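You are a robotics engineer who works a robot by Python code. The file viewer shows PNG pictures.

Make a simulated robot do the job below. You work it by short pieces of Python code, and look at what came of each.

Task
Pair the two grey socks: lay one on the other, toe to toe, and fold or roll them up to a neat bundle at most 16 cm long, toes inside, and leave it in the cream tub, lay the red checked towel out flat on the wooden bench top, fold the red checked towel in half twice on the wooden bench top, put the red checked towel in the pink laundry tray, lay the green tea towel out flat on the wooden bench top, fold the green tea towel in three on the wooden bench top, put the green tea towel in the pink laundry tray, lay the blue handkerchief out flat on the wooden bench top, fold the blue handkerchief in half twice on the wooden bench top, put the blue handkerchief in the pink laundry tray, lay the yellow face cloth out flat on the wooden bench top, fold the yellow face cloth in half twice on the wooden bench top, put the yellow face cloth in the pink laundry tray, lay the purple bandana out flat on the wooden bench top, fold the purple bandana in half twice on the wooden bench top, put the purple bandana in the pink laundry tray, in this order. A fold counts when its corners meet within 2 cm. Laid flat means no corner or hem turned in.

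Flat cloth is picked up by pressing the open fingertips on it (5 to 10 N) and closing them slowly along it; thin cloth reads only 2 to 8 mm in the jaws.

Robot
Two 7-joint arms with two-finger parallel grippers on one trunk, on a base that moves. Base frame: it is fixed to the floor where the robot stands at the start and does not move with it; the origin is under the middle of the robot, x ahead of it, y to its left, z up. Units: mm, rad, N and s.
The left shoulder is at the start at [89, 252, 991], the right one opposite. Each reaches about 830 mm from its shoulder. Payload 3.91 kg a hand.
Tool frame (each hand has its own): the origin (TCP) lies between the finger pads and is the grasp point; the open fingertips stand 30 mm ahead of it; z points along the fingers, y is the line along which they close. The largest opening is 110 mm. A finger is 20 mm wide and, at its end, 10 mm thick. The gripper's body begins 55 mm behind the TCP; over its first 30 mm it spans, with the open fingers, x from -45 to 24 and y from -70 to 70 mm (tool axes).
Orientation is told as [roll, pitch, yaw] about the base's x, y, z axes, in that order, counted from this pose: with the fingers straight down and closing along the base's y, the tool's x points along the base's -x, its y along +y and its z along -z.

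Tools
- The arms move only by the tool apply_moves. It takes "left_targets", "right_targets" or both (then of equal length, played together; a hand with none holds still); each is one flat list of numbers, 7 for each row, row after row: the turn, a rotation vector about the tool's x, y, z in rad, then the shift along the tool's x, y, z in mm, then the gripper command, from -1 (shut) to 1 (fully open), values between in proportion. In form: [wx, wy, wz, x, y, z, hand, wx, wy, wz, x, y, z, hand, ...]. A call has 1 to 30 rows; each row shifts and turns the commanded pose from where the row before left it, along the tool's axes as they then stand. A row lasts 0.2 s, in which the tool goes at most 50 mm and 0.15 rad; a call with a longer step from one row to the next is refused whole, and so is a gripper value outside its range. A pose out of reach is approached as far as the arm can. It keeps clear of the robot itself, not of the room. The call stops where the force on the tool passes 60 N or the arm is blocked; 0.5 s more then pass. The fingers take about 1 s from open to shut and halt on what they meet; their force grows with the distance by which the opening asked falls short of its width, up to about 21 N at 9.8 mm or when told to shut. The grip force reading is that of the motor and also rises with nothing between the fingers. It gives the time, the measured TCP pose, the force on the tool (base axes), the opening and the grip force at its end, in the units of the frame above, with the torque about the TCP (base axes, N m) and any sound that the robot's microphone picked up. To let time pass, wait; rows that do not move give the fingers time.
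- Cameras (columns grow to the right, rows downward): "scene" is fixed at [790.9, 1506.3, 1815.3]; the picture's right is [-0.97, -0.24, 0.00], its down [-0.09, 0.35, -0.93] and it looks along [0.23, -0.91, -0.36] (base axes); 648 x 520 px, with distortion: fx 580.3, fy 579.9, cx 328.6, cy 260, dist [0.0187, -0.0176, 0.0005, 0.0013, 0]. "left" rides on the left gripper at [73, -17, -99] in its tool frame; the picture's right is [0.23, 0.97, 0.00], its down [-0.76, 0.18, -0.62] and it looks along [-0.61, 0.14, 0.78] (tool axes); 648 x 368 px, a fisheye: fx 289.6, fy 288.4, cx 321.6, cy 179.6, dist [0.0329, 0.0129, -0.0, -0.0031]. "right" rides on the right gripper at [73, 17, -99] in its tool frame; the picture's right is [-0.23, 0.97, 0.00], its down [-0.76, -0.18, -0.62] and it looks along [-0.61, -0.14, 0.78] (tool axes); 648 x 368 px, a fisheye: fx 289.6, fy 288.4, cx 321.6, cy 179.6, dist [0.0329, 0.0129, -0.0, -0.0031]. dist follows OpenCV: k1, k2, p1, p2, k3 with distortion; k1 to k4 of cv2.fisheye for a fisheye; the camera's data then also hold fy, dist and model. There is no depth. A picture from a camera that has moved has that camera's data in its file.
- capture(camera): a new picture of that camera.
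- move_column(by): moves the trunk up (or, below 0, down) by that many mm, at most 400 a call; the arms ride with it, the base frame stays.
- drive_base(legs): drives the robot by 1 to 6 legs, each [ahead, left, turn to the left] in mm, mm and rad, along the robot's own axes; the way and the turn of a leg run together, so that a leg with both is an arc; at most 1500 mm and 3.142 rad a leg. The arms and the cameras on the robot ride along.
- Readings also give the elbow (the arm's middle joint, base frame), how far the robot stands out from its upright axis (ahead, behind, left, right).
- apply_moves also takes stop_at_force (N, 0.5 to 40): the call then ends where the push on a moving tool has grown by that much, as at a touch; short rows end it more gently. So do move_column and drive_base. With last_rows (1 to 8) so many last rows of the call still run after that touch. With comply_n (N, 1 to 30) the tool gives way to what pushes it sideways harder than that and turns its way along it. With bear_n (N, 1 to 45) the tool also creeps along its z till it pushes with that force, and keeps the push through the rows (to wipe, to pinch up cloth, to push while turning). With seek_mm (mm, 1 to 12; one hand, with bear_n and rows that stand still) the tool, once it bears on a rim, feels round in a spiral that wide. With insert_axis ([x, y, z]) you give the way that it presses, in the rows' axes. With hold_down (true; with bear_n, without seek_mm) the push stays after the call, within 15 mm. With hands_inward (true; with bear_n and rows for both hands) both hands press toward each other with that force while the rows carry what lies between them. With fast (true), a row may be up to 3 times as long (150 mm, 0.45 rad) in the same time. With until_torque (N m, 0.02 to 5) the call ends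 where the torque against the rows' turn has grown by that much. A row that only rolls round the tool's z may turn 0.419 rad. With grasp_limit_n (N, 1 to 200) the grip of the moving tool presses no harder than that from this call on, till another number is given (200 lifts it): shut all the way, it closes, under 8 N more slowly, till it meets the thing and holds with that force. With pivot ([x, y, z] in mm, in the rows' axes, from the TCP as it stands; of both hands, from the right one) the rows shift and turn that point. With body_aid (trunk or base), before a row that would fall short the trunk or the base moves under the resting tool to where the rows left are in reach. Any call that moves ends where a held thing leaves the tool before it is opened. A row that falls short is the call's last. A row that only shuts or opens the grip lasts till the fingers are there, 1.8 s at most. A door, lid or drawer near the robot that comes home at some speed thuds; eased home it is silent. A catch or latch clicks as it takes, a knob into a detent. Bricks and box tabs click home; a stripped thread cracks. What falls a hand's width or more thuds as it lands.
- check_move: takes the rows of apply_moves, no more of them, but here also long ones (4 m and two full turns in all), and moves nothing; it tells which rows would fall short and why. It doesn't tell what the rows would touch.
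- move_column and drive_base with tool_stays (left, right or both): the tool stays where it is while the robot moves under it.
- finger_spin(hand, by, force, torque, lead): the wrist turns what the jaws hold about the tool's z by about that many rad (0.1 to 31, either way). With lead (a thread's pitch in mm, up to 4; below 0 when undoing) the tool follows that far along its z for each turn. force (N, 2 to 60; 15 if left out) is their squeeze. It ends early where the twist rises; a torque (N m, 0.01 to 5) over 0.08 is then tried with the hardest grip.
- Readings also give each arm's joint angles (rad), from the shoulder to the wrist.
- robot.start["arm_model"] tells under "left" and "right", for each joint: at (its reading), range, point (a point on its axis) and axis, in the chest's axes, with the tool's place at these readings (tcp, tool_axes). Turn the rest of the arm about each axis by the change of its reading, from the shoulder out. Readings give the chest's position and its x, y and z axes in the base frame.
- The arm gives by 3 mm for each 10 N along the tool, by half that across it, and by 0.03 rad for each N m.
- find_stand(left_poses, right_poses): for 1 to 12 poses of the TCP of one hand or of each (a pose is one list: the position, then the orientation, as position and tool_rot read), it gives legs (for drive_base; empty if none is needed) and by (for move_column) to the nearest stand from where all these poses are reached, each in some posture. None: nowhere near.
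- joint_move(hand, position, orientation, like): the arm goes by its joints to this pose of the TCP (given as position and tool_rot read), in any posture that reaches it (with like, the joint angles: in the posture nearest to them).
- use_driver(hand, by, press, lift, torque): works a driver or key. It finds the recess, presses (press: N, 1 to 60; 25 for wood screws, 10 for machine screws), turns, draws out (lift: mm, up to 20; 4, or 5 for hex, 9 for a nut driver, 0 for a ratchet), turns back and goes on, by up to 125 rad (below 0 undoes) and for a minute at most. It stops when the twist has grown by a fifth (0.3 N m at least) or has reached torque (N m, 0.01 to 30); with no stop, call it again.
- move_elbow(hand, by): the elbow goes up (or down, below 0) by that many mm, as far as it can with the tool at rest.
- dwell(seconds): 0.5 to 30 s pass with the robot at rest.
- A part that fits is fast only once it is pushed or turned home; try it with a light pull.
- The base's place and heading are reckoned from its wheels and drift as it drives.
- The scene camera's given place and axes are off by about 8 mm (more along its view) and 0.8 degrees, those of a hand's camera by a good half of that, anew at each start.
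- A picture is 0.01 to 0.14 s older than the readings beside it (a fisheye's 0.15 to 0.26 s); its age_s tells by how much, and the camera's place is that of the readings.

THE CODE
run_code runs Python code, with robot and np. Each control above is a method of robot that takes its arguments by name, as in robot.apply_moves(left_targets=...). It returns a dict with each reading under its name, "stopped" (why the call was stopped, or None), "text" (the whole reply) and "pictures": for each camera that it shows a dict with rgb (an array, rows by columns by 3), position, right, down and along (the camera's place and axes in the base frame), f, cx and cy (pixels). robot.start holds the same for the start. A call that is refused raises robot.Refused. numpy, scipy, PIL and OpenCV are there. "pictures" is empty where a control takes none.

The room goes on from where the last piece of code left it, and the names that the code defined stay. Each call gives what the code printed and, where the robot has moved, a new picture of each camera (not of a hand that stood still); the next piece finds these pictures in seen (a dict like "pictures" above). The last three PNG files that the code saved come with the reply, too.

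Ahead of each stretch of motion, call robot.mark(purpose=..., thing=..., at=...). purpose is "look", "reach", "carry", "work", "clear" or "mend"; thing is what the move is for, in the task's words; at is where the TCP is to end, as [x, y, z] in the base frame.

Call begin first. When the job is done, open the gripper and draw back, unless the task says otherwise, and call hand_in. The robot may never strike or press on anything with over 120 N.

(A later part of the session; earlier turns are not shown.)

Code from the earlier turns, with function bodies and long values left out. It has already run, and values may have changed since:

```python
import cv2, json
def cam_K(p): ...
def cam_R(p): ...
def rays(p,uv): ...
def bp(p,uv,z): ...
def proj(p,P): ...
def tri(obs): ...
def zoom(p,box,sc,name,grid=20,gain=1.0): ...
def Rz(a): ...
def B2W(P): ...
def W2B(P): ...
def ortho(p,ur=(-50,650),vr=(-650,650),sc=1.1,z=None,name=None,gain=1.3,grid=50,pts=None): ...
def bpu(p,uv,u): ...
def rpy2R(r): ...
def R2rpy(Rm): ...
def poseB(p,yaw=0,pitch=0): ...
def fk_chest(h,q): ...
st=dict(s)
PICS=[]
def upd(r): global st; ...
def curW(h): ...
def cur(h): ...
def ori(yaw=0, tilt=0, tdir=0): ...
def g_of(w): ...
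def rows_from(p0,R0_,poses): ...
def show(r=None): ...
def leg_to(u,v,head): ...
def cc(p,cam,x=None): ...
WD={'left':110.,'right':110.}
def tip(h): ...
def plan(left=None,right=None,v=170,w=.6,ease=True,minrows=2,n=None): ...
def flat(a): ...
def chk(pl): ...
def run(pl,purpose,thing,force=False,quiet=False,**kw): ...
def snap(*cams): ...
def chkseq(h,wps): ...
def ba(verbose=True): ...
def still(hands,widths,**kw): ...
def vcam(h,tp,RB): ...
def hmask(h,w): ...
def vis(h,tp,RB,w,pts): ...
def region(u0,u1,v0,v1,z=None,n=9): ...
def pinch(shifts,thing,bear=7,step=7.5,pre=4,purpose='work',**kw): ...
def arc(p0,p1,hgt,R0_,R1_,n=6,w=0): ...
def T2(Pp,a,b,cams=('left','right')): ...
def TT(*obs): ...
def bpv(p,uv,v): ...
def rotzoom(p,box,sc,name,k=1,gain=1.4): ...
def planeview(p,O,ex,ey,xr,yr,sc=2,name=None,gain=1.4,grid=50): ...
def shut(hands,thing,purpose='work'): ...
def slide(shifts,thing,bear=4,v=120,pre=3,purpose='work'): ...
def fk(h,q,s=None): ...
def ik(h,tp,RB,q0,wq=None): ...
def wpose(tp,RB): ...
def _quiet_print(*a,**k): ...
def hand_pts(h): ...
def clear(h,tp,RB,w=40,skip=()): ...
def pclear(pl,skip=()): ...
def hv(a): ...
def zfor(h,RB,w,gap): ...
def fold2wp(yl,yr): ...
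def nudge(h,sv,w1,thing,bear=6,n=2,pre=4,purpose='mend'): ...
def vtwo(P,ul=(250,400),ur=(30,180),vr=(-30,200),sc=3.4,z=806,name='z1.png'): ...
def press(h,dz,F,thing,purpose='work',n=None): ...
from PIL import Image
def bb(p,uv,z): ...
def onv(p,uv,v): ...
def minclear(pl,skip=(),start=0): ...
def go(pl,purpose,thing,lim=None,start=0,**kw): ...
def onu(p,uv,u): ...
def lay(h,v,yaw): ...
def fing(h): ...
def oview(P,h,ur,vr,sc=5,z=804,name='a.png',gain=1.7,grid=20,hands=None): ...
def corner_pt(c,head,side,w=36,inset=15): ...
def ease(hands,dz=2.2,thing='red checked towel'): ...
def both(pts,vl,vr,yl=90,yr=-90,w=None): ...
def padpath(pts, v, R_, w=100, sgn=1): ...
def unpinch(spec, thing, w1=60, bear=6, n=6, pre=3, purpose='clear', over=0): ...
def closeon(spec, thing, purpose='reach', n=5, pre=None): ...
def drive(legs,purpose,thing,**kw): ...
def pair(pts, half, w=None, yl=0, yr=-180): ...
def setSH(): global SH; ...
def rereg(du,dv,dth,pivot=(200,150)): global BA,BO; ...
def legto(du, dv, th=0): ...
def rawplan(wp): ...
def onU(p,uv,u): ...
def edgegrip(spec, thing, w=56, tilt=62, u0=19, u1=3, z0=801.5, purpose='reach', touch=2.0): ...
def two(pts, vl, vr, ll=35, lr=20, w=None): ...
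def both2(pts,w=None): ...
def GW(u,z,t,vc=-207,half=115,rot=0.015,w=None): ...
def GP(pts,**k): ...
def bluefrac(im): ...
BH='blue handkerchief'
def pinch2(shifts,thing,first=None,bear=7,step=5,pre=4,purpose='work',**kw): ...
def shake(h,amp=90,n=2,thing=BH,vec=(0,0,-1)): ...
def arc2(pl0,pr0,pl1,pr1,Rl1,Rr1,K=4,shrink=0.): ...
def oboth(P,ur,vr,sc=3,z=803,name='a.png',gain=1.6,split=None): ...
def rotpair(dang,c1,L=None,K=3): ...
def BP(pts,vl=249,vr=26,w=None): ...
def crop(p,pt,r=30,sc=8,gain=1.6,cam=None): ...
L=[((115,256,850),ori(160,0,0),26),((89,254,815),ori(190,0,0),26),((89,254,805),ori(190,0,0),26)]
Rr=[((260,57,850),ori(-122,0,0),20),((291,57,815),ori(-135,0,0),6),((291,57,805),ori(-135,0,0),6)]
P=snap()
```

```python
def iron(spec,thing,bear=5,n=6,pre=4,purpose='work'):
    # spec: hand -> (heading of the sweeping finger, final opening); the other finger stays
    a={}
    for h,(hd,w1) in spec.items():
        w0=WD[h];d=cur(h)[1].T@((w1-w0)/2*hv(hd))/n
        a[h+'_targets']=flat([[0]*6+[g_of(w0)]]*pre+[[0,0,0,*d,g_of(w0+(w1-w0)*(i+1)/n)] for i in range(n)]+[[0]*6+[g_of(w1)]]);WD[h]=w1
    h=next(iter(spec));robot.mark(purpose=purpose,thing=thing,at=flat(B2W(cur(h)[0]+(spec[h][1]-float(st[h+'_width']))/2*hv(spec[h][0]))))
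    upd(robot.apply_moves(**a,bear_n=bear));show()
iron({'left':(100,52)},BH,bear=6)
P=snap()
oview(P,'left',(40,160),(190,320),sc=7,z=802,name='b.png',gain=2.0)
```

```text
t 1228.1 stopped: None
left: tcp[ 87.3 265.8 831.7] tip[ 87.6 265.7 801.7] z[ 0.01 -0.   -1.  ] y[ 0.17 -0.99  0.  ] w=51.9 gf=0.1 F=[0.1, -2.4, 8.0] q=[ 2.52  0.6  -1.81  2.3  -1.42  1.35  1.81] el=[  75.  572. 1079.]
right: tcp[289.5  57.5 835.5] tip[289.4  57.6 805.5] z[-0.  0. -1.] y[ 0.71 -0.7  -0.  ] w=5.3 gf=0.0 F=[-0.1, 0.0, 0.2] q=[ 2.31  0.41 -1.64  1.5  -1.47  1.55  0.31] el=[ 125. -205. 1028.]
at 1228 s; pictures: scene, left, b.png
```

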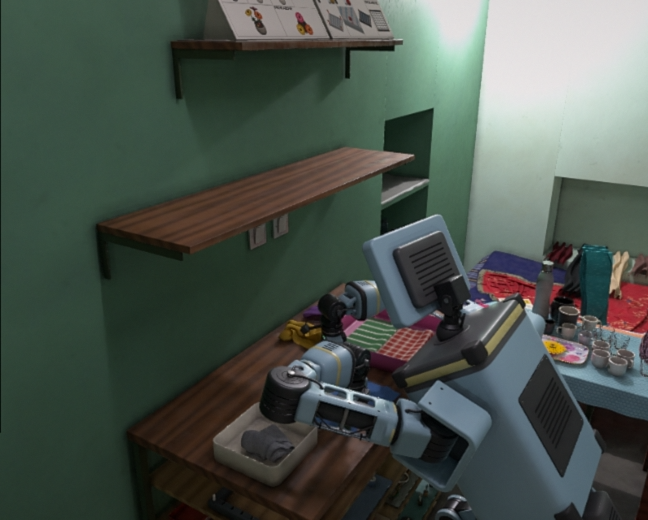

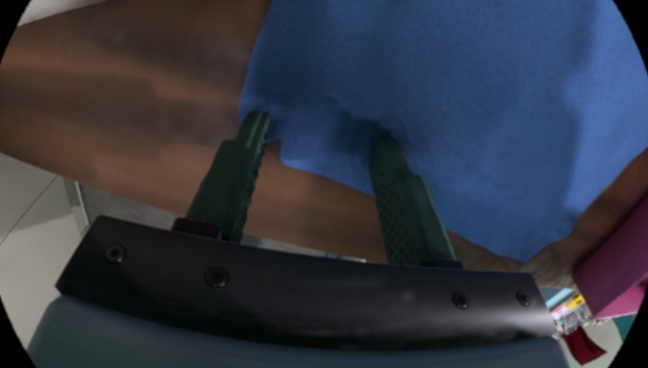

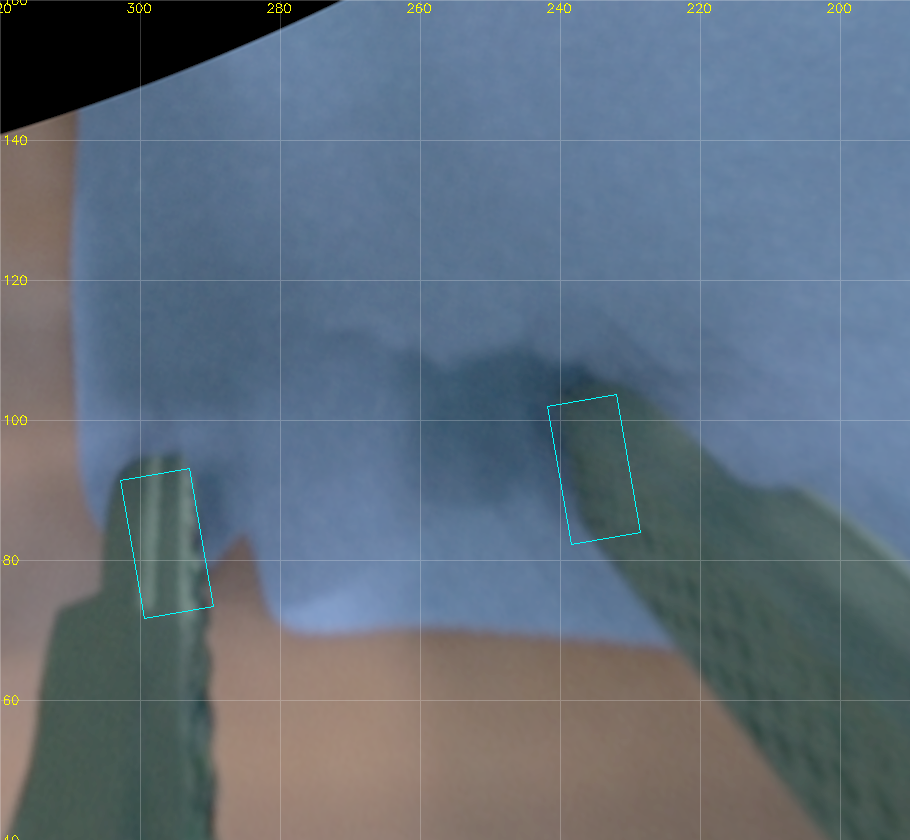

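```python
oview(P,'right',(240,360),(-10,120),sc=7,z=802,name='a.png',gain=2.0)
Image.fromarray(np.hstack([crop(PICS[i][0]['left'],(85,v,803),40,7,cam='left',gain=2) for i,v in((-2,262),(-1,285))])).save('b.png')
Image.fromarray(P['right']['rgb']).save('c.png')
```

```text
at 1228 s; pictures: a.png, b.png, c.png
```

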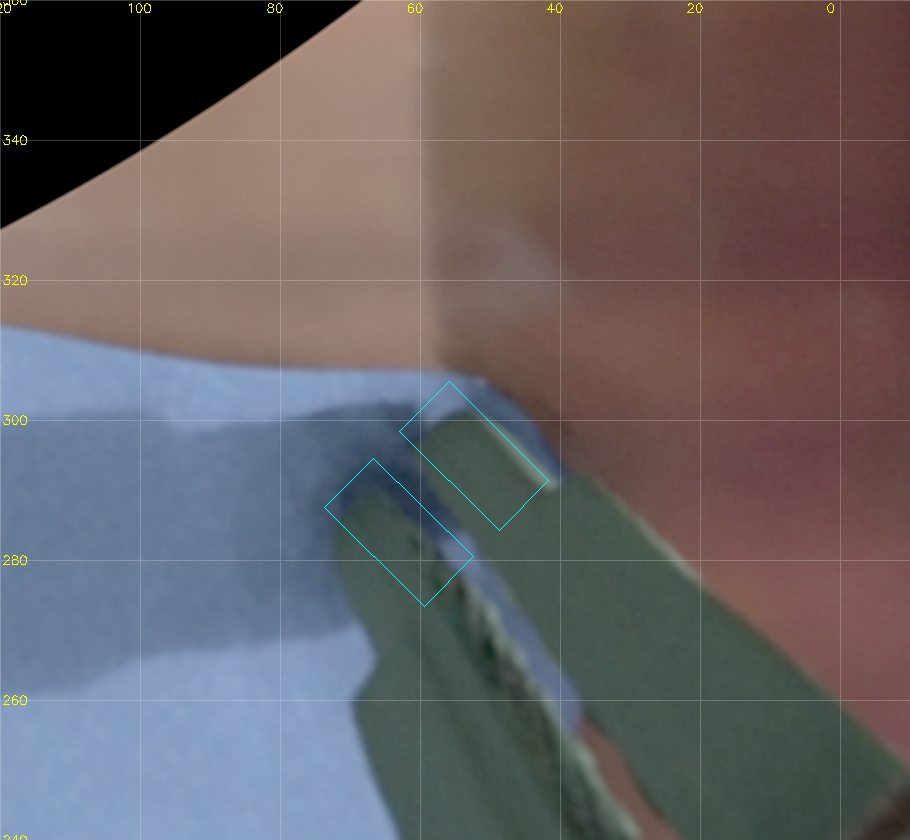

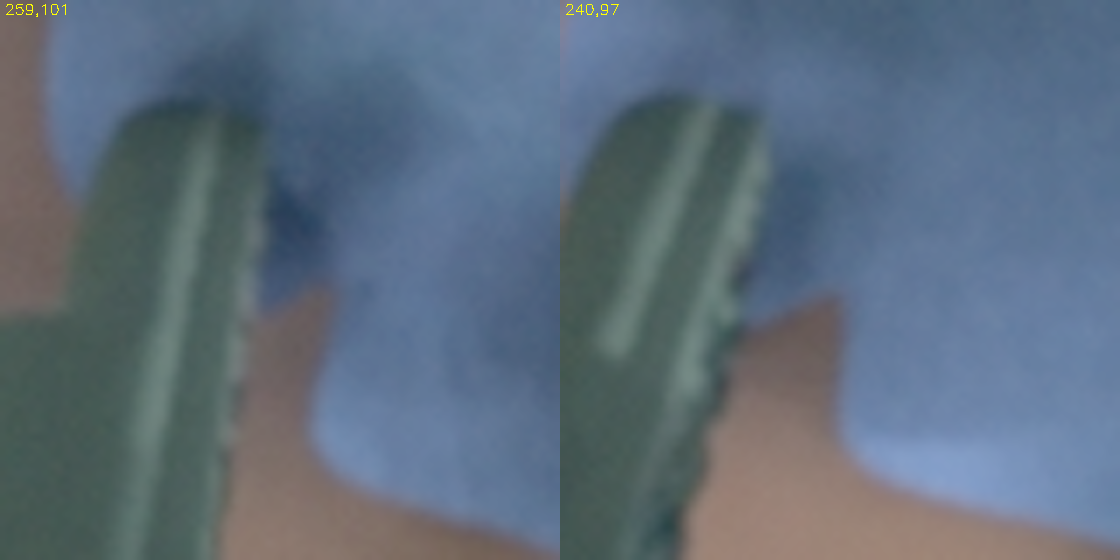

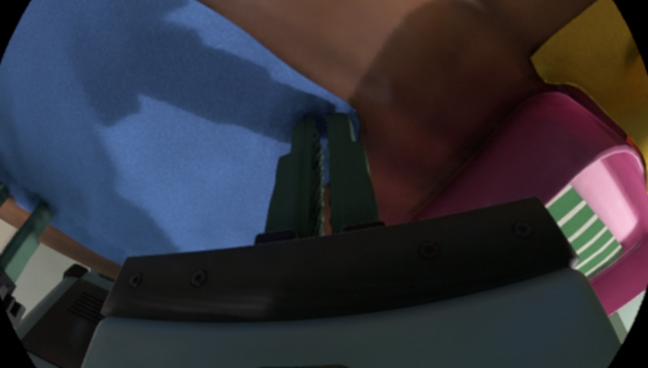

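```python
Rr=[((290,57,802.8),None,None),((312,35,802.8),None,None),((322,22,808),None,None),((322,5,850),ori(-140,0,0),None)]
go(plan(right=Rr,v=70),'work',BH)
P=snap()
oview(P,'right',(240,360),(-10,120),sc=7,z=802,name='a.png',gain=2.0)
```

```text
{'r.reach': 532, 'r.ftip': 1.7, 'r.trayL': 23, 'r.trayF': 43}
rows 9
t 1230.3 stopped: None
left: tcp[ 87.3 265.9 831.6] tip[ 87.7 265.8 801.6] z[ 0.01 -0.   -1.  ] y[ 0.17 -0.99  0.  ] w=51.9 gf=0.1 F=[-1.1, -1.7, 6.5] q=[ 2.52  0.59 -1.81  2.3  -1.42  1.35  1.81] el=[  75.  572. 1079.]
right: tcp[321.2   4.8 880.4] tip[321.1   4.9 850.4] z[-0.  0. -1.] y[ 0.64 -0.76 -0.  ] w=5.3 gf=0.1 F=[-0.6, -0.6, 0.7] q=[ 2.36  0.48 -1.6   1.39 -1.43  1.64  0.23] el=[ 115. -222. 1047.]
at 1230 s; pictures: scene, right, a.png
```

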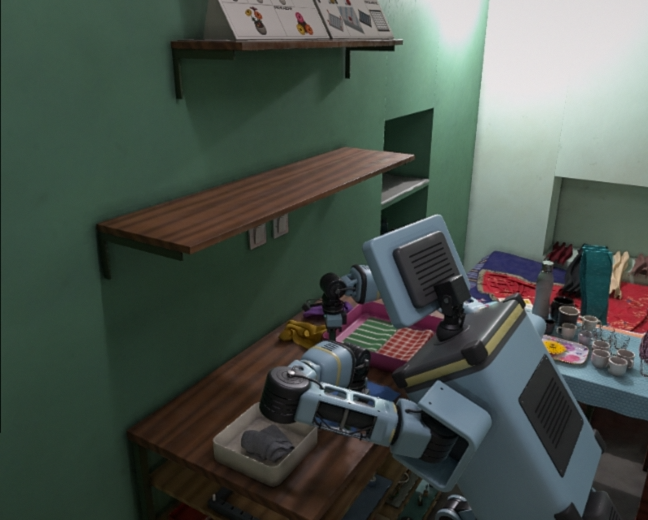

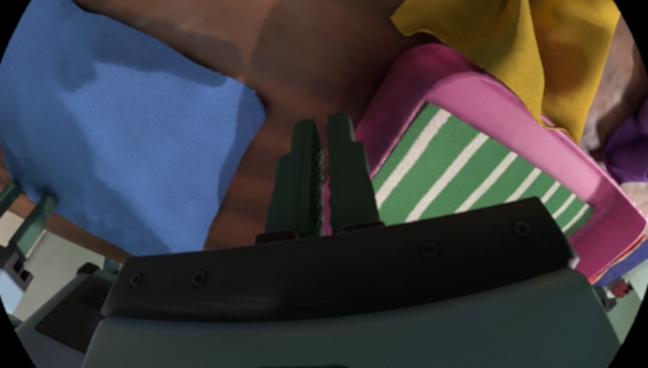

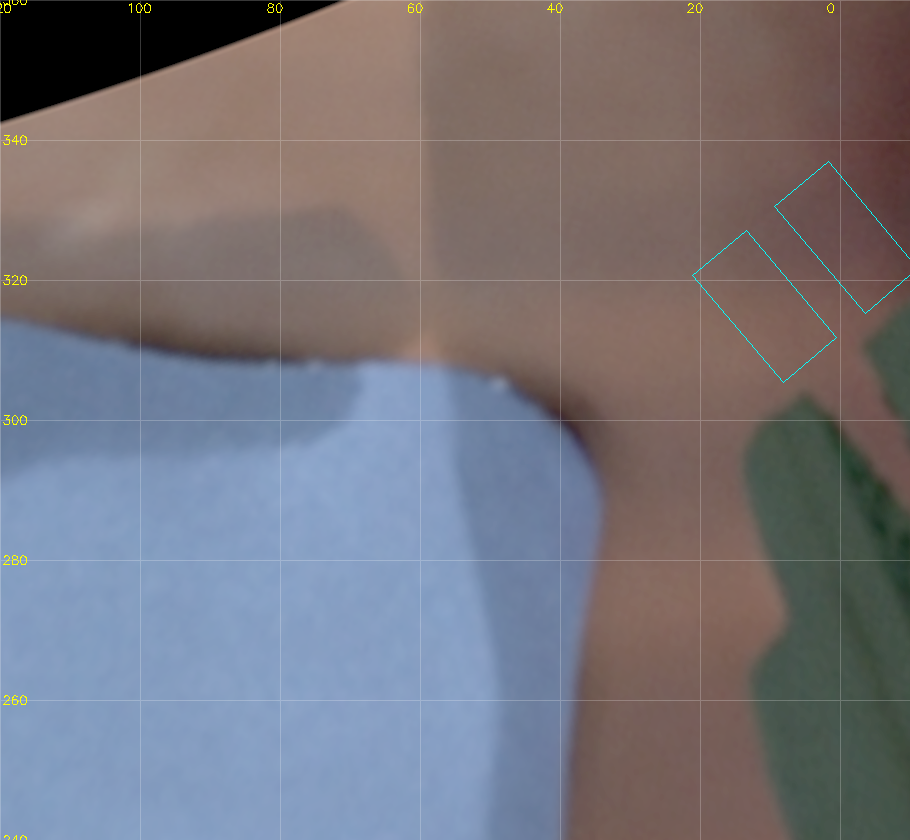

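```python
Rr=[((230,50,860),ori(-125,0,0),None),((95,85,835),ori(-100,0,0),None),((85,88,806),ori(-100,0,0),None)]
L=[((86,268,815),None,None),((70,290,828),None,None),((62,296,830),ori(190,0,0),None)]
go(plan(left=L,right=Rr,v=190),'reach',BH)
P=snap()
oview(P,'left',(40,160),(210,340),sc=7,z=802,name='b.png',gain=2.0)
```

```text
{'l.reach': 318, 'l.ftip': 1.8, 'l.tub': 38, 'r.reach': 525, 'r.ftip': 5.0, 'r.trayL': 30}
rows 9
t 1232.5 stopped: None
left: tcp[ 61.7 297.2 858.3] tip[ 61.6 297.3 828.3] z[-0.01  0.   -1.  ] y[ 0.18 -0.98 -0.  ] w=52.4 gf=0.0 F=[0.7, 0.4, -0.2] q=[ 2.58  0.71 -1.76  2.4  -1.32  1.4   1.81] el=[  51.  600. 1090.]
right: tcp[ 83.6  90.  831.9] tip[ 83.7  89.9 801.9] z[ 0. -0. -1.] y[ 0.98 -0.18  0.  ] w=5.3 gf=0.0 F=[0.7, 0.3, -0.8] q=[ 2.32  0.46 -1.6   2.23 -1.47  1.52  0.39] el=[ 120. -219. 1032.]
at 1233 s; pictures: scene, right, left, b.png
```

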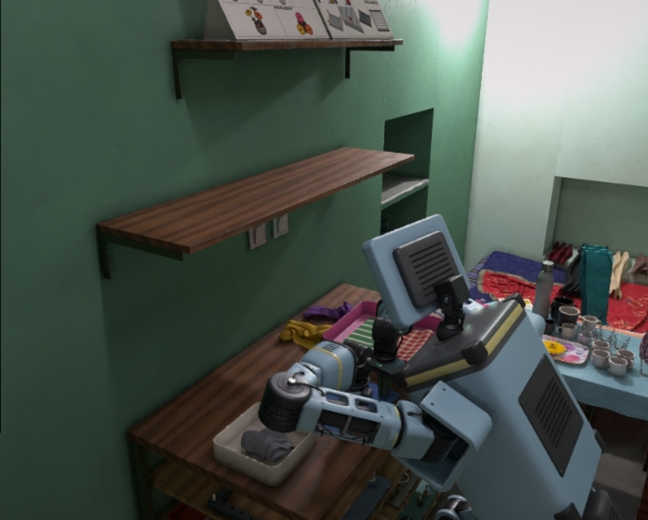

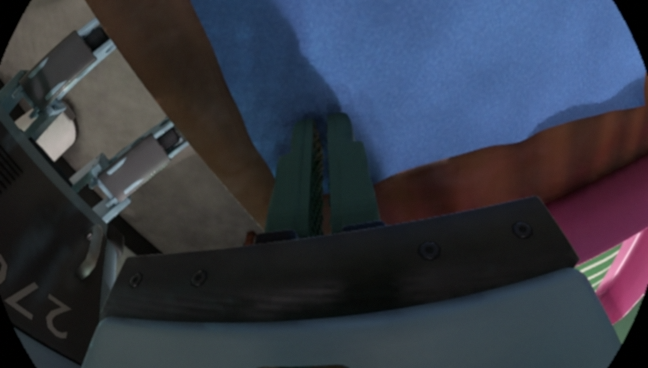

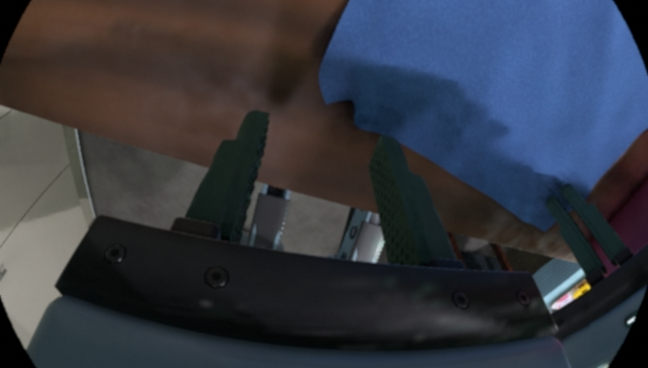

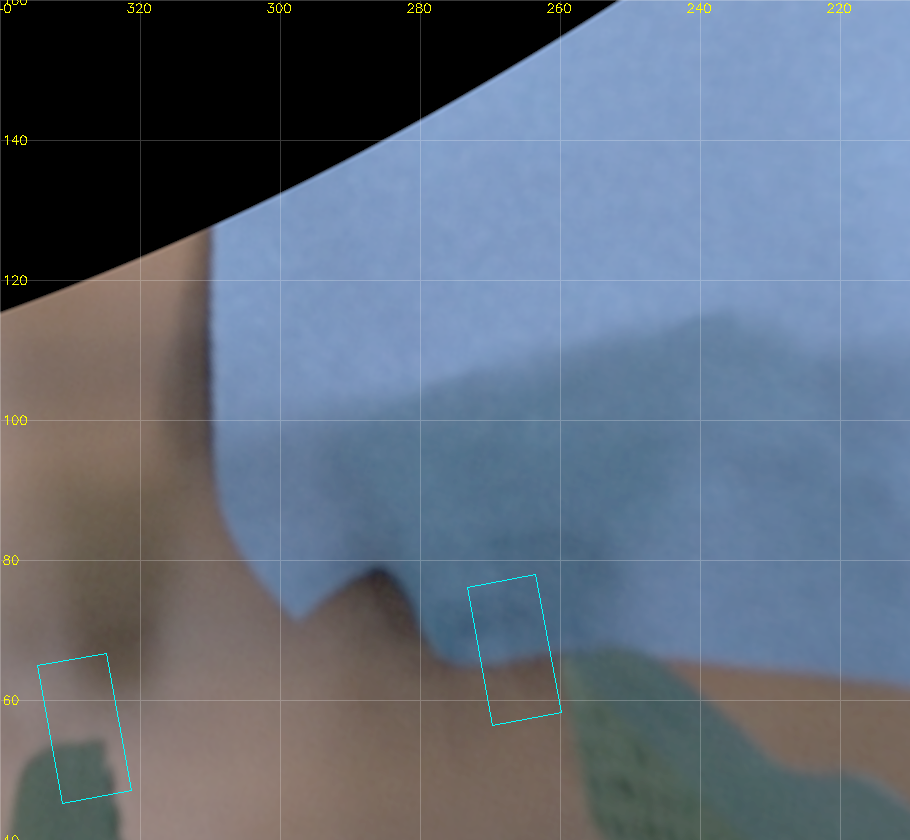

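```python
go(plan(left=[((78,300,820),None,10),((82,301,806),None,3)],v=120),'reach',BH,quiet=True)
slide({'left':(-4,16,0),'right':(0,0,0)},BH,bear=5,v=35,pre=4)
P=snap()
oview(P,'left',(40,160),(210,340),sc=7,z=802,name='b.png',gain=2.0)
```

```text
{'l.reach': 303, 'l.ftip': 4.9, 'l.tub': 39}
t 1236.3 stopped: None
left: tcp[ 79.2 314.7 831.2] tip[ 79.  314.6 801.2] z[-0. -0. -1.] y[ 0.18 -0.98  0.  ] w=3.5 gf=1.6 F=[-0.1, -2.5, 3.9] q=[ 2.51  0.78 -1.81  2.38 -1.42  1.4   1.73] el=[  44.  617. 1068.]
right: tcp[ 83.2  89.1 831.2] tip[ 83.3  89.2 801.2] z[ 0.  0. -1.] y[ 0.98 -0.18  0.  ] w=5.3 gf=0.1 F=[1.3, 0.1, 3.8] q=[ 2.32  0.46 -1.6   2.23 -1.48  1.52  0.39] el=[ 117. -217. 1029.]
at 1236 s; pictures: scene, left, b.png
```

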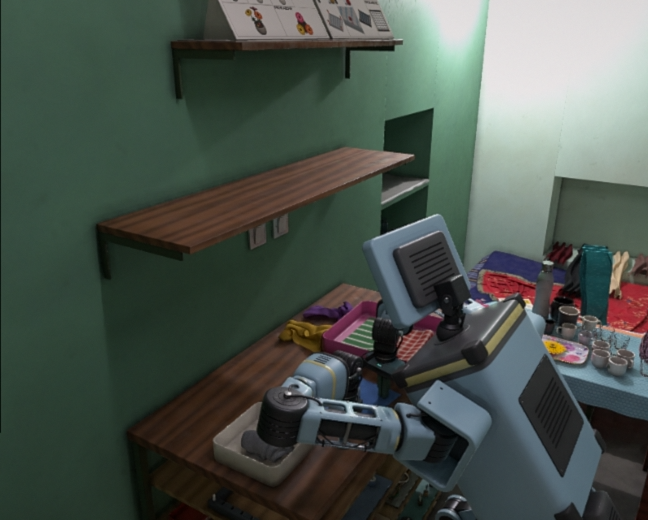

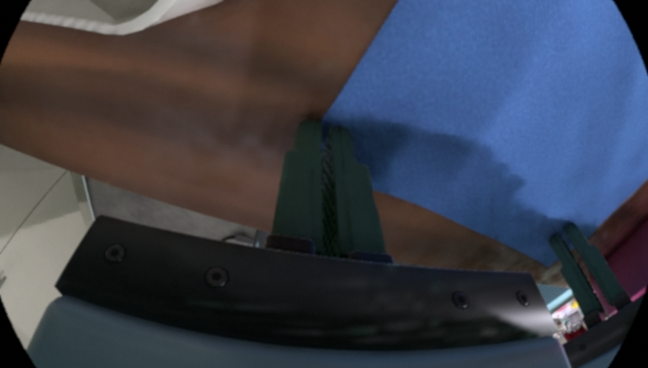

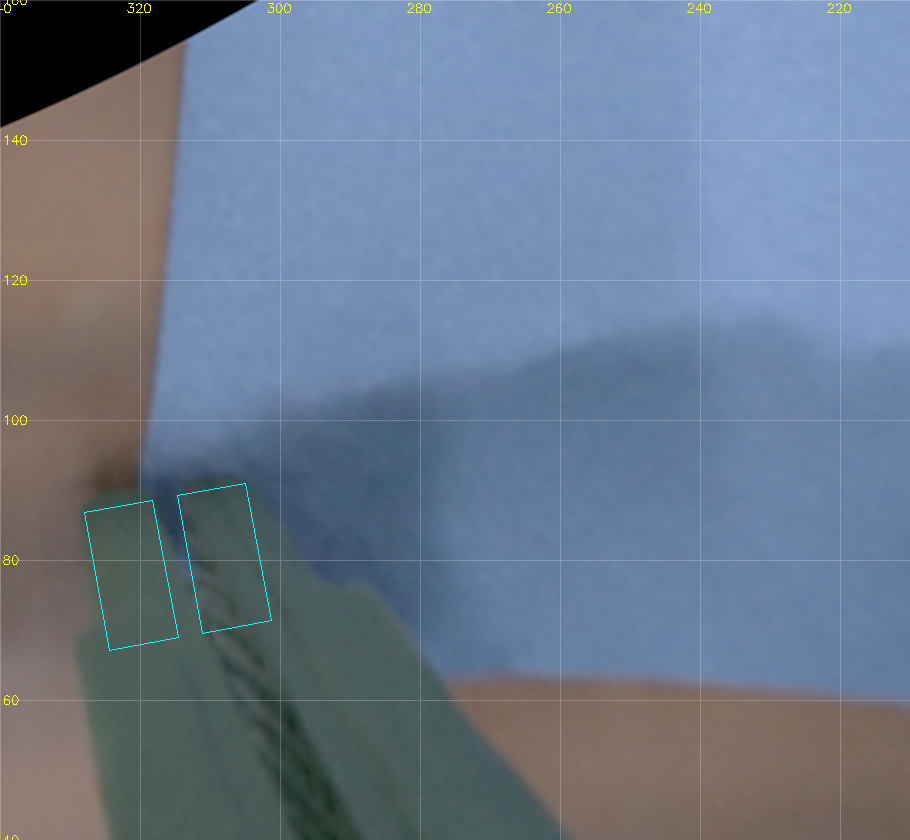

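```python
L=[((80,313,830),None,None),((130,290,885),ori(135,0,0),30),((195,280,900),ori(85,0,0),56)]
Rr=[((84,89,830),None,None),((125,76,885),ori(-97,0,0),30),((178,66,900),ori(-95,0,0),56)]
go(plan(left=L,right=Rr,v=170,w=.9),'clear',BH)
P=snap()
oboth(P,(10,390),(-10,360),sc=2.6,z=802,name='a.png')
```

```text
{'l.reach': 433, 'l.ftip': 8.2, 'l.tub': 34, 'r.reach': 427, 'r.ftip': 8.2}
rows 16
t 1240.3 stopped: None
left: tcp[195.9 281.  927.3] tip[195.7 281.  897.3] z[-0.01  0.   -1.  ] y[-1.    0.09  0.01] w=56.3 gf=0.1 F=[-0.2, 0.3, 0.6] q=[ 2.45  0.58 -1.52  1.85 -1.31  1.69 -0.38] el=[  81.  564. 1071.]
right: tcp[179.4  66.8 927.6] tip[179.5  66.8 897.6] z[ 0. -0. -1.] y[ 1.   -0.09  0.  ] w=55.5 gf=0.0 F=[-0.5, 0.2, -0.7] q=[ 2.42  0.5  -1.46  1.88 -1.32  1.71 -0.05] el=[ 108. -228. 1066.]
at 1240 s; pictures: scene, right, left, a.png
```

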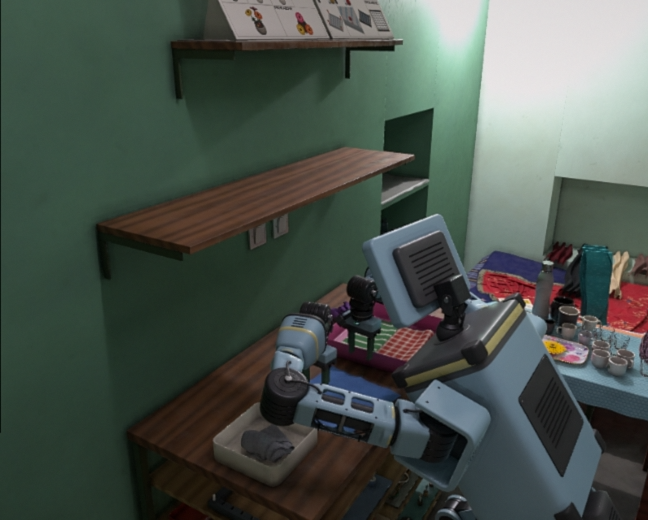

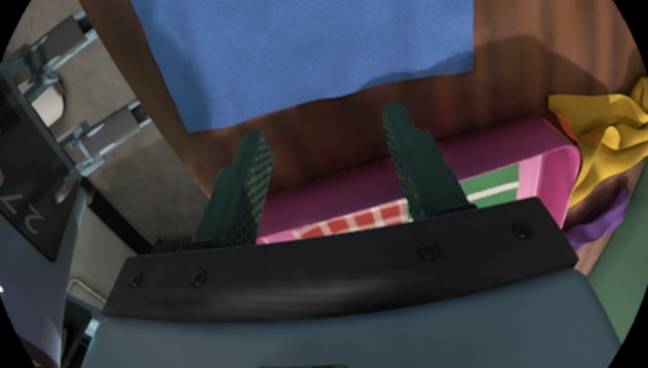

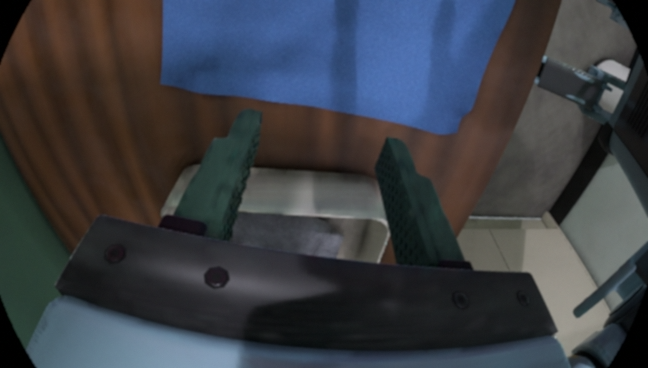

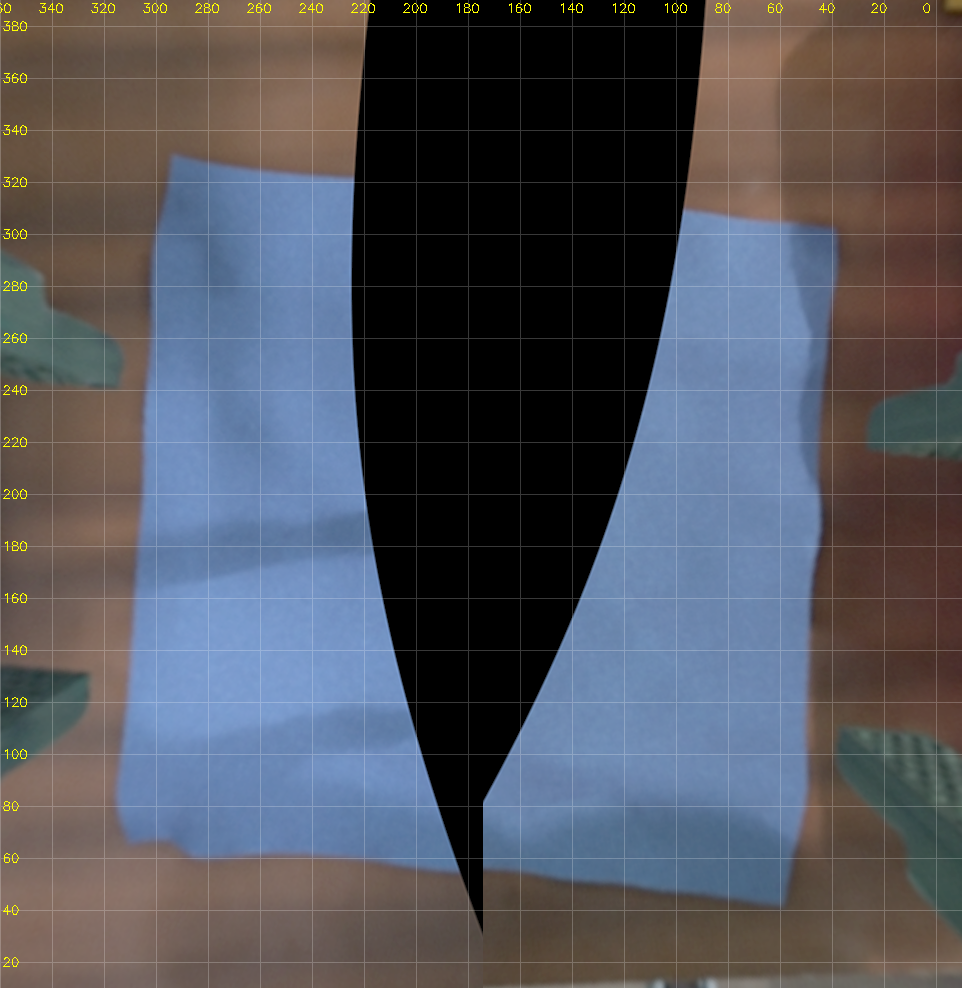

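```python
upd(robot.dwell(seconds=1.5))
import linecache
ks=[k for k in linecache.cache if str(k).startswith('code') or 'code' in str(k)[:8]]
print(len(ks),ks[-3:])
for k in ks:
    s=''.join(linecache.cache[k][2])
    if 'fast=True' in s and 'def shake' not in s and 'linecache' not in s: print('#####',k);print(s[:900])
```

```text
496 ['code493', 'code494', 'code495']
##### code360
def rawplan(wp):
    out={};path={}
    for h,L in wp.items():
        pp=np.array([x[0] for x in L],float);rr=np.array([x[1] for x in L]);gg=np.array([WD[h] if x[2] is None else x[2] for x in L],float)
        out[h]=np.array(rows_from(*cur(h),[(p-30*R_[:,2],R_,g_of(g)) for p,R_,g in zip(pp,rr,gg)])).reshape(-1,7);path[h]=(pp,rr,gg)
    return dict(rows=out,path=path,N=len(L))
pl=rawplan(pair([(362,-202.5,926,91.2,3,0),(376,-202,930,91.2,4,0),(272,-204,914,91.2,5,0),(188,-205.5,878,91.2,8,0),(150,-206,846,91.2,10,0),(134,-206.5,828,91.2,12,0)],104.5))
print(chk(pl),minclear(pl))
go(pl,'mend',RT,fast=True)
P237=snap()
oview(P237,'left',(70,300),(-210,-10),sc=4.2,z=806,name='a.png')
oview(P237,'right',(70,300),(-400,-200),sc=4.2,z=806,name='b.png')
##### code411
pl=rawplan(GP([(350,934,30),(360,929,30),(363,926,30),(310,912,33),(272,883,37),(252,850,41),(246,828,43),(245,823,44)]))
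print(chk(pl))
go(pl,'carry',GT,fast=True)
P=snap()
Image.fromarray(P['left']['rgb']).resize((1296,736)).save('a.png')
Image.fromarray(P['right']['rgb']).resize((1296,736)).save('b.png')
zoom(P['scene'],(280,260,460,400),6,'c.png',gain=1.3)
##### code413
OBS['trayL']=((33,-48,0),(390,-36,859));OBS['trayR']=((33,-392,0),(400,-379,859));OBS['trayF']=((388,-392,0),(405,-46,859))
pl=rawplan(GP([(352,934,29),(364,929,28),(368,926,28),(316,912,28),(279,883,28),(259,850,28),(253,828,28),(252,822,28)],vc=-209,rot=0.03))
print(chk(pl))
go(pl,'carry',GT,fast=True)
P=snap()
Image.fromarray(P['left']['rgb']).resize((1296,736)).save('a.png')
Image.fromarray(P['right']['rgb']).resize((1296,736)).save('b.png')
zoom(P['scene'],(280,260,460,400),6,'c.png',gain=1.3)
at 1242 s; pictures: scene
```

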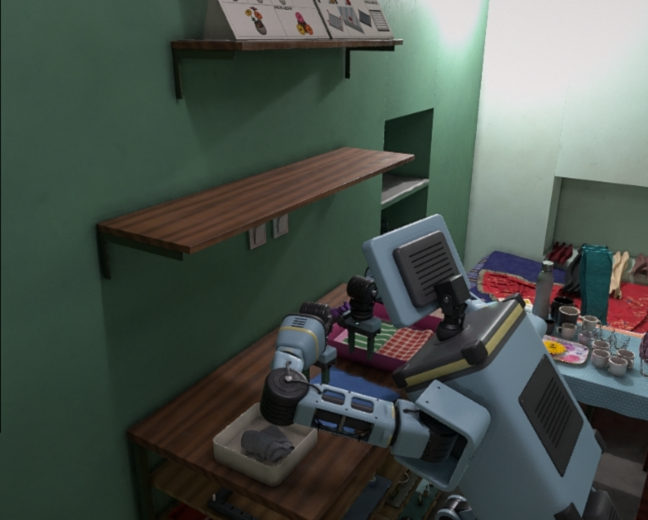

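```python
L=[((196.5,285,840),ori(85,0,0),56),((196.5,285,806),ori(85,0,0),56)]
Rr=[((174,65.5,840),ori(-95,0,0),56),((174,65.5,806),ori(-95,0,0),56)]
go(plan(left=L,right=Rr,v=130),'reach',BH)
P=snap()
oboth(P,(10,390),(-10,360),sc=2.6,z=802,name='a.png')
```

```text
{'l.reach': 432, 'l.ftip': 5.0, 'l.tub': 26, 'r.reach': 425, 'r.ftip': 5.0}
rows 6
t 1243.5 stopped: None
left: tcp[197.5 284.1 835.8] tip[197.6 284.2 805.8] z[ 0.  0. -1.] y[-1.    0.09 -0.  ] w=56.3 gf=0.0 F=[0.2, -0.5, -0.3] q=[ 2.34  0.61 -1.63  1.93 -1.46  1.55 -0.36] el=[  85.  572. 1030.]
right: tcp[173.5  64.7 836.8] tip[173.4  64.4 806.8] z[-0.   -0.01 -1.  ] y[ 1.   -0.08 -0.  ] w=55.5 gf=0.0 F=[0.8, 0.3, 0.1] q=[ 2.3   0.52 -1.57  1.98 -1.48  1.58 -0.02] el=[ 111. -238. 1018.]
at 1244 s; pictures: scene, right, left, a.png
```

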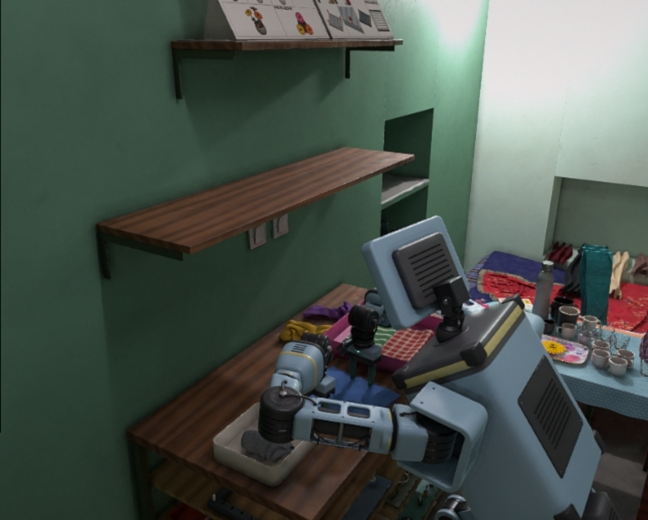

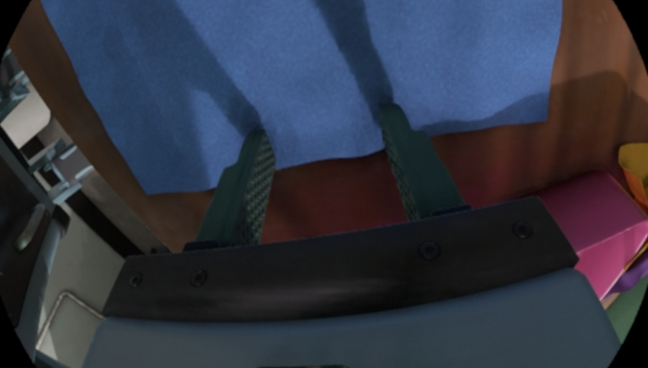

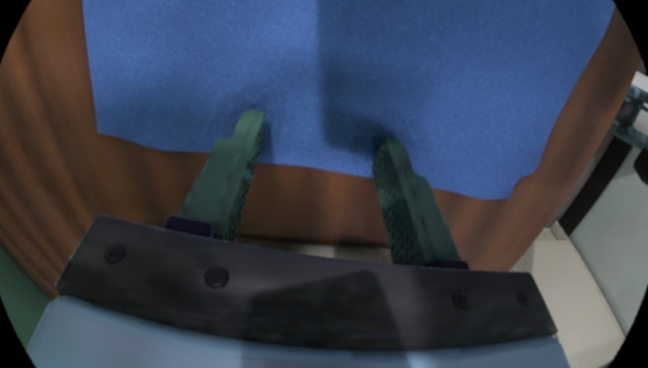

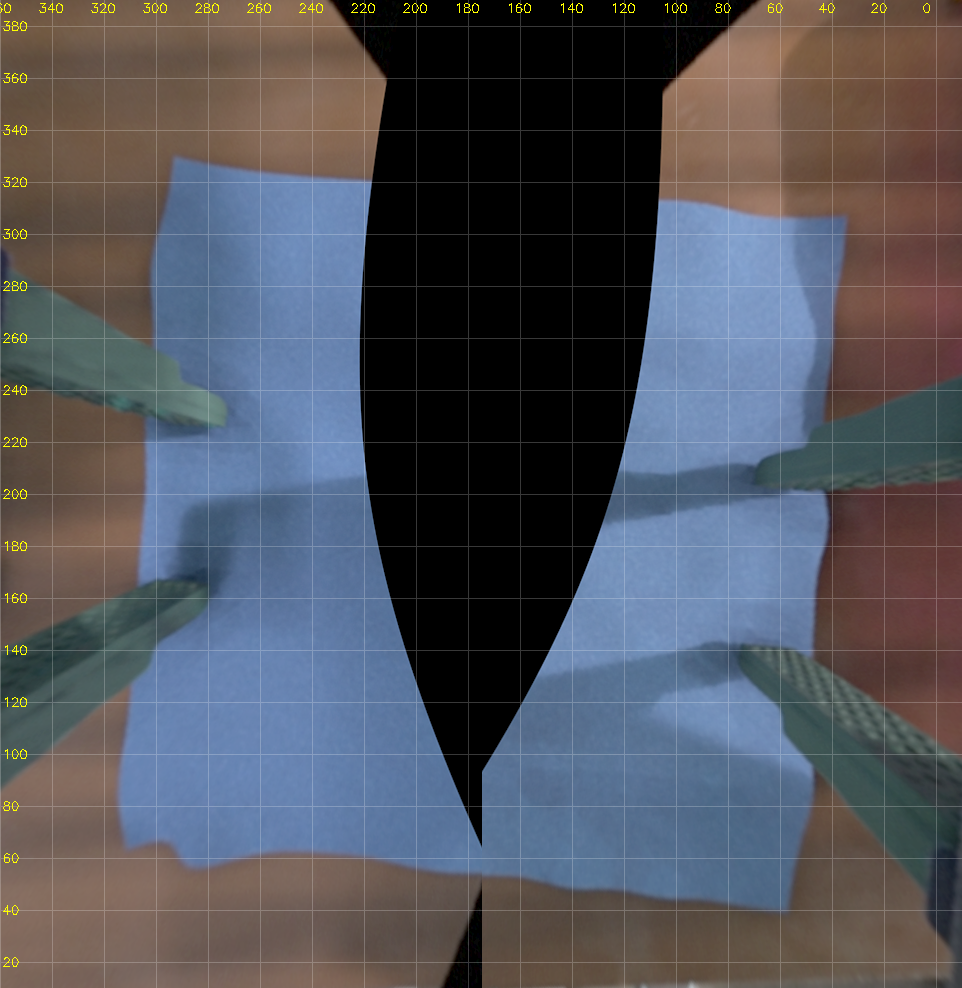

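```python
pinch2({'left':(0,0,0),'right':(0,0,0)},BH,first={'left':(-2,0,0),'right':(1.5,0,0)},bear=8,step=6,pre=5)
P=snap()
oboth(P,(10,390),(-10,360),sc=2.6,z=802,name='a.png')
```

```text
t 1253.9 stopped: None
left: tcp[193.9 286.9 831.5] tip[194.2 286.9 801.5] z[ 0.01  0.   -1.  ] y[-1.    0.09 -0.01] w=7.1 gf=2.5 F=[-0.8, 0.1, 6.2] q=[ 2.33  0.61 -1.63  1.94 -1.48  1.54 -0.35] el=[  87.  576. 1026.]
right: tcp[173.7  64.4 831.1] tip[173.8  64.4 801.1] z[ 0. -0. -1.] y[ 1.   -0.08  0.  ] w=7.9 gf=3.6 F=[-0.7, 0.4, 8.4] q=[ 2.28  0.53 -1.57  1.97 -1.49  1.58 -0.02] el=[ 109. -239. 1017.]
at 1254 s; pictures: scene, right, left, a.png
```

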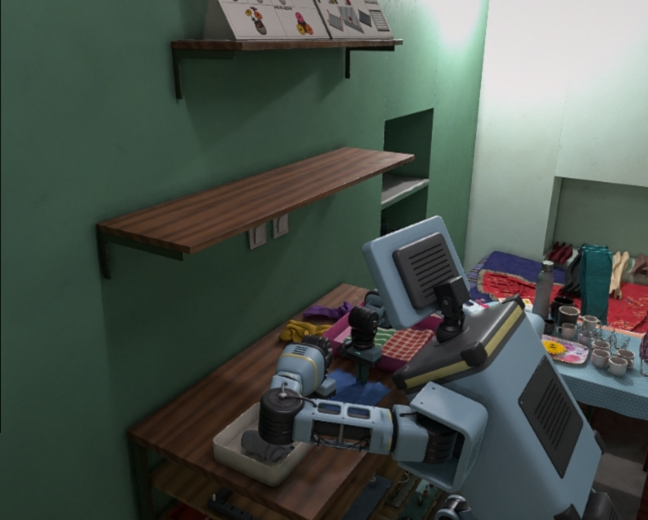

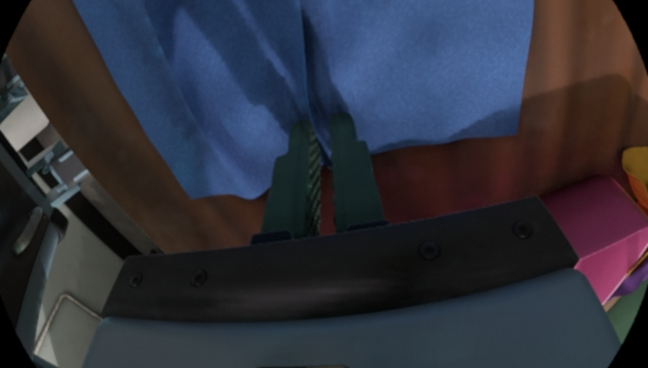

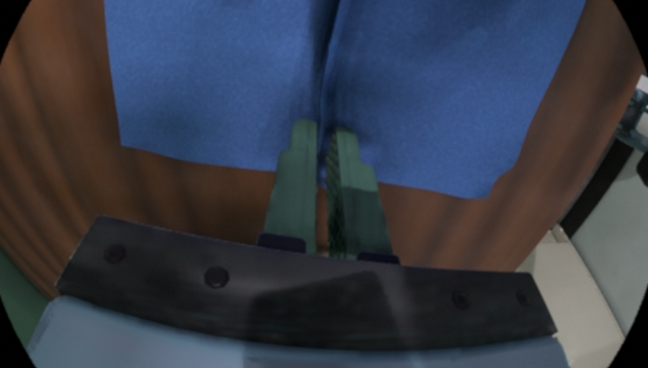

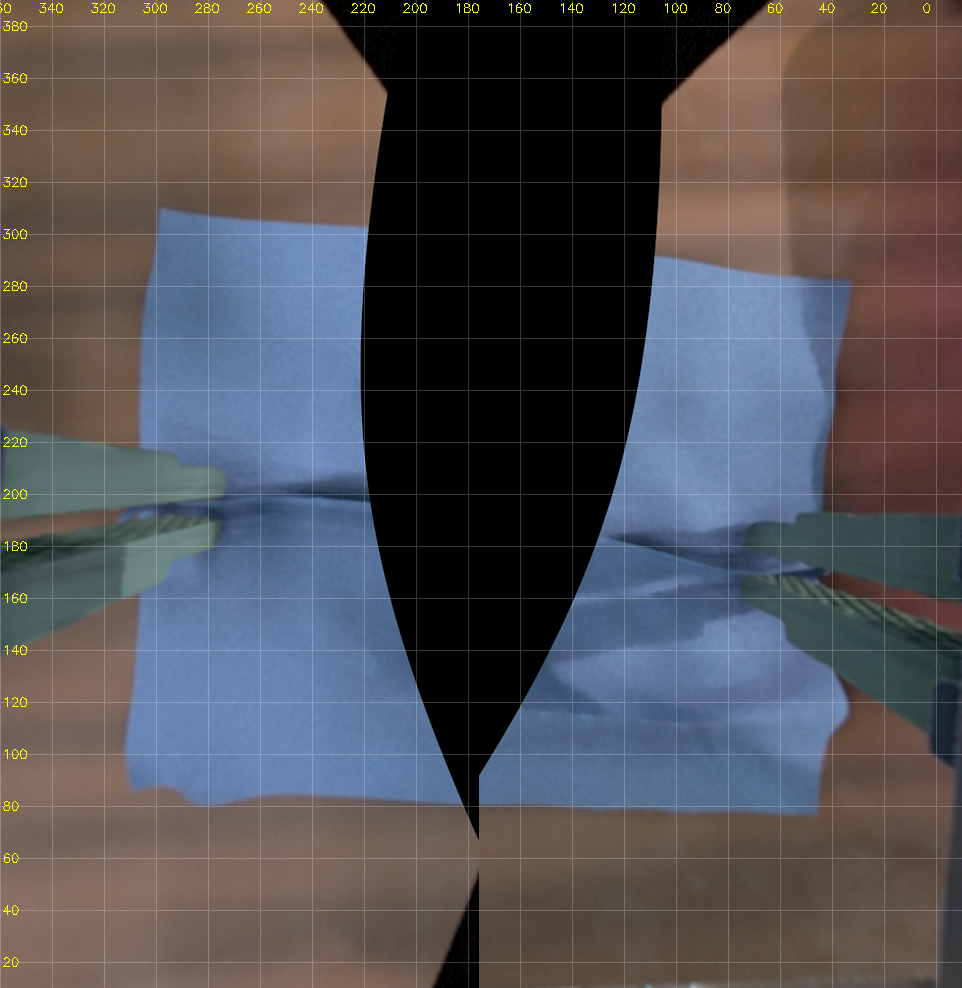

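```python
ease(['left','right'],dz=1.6,thing=BH)
if max(st['left_width'],st['right_width'])<4 and min(st['left_width'],st['right_width'])>1:
    L=[((196,286.5,840),ori(85,0,0),None),((215,282,890),ori(88,0,0),None),((235,277,935),ori(90,0,0),None)]
    Rr=[((177,64.5,840),ori(-95,0,0),None),((207,59,890),ori(-92,0,0),None),((235,54,935),ori(-90,0,0),None)]
    go(plan(left=L,right=Rr,v=130),'work',BH)
P=snap()
zoom(P['scene'],(260,290,400,420),7,'c.png',gain=1.5)
```

```text
t 1254.7 stopped: None
left: tcp[193.7 286.6 831.5] tip[194.  286.6 801.5] z[ 0.01  0.   -1.  ] y[-1.    0.09 -0.01] w=2.0 gf=16.5 F=[0.5, 0.5, 4.1] q=[ 2.33  0.61 -1.63  1.94 -1.48  1.54 -0.35] el=[  87.  576. 1026.]
right: tcp[173.8  64.2 831.1] tip[173.8  64.2 801.1] z[-0. -0. -1.] y[ 1.   -0.08  0.  ] w=7.4 gf=3.0 F=[-0.9, 1.2, 4.1] q=[ 2.28  0.53 -1.57  1.97 -1.49  1.58 -0.02] el=[ 109. -239. 1017.]
at 1255 s; pictures: scene, left, c.png
```

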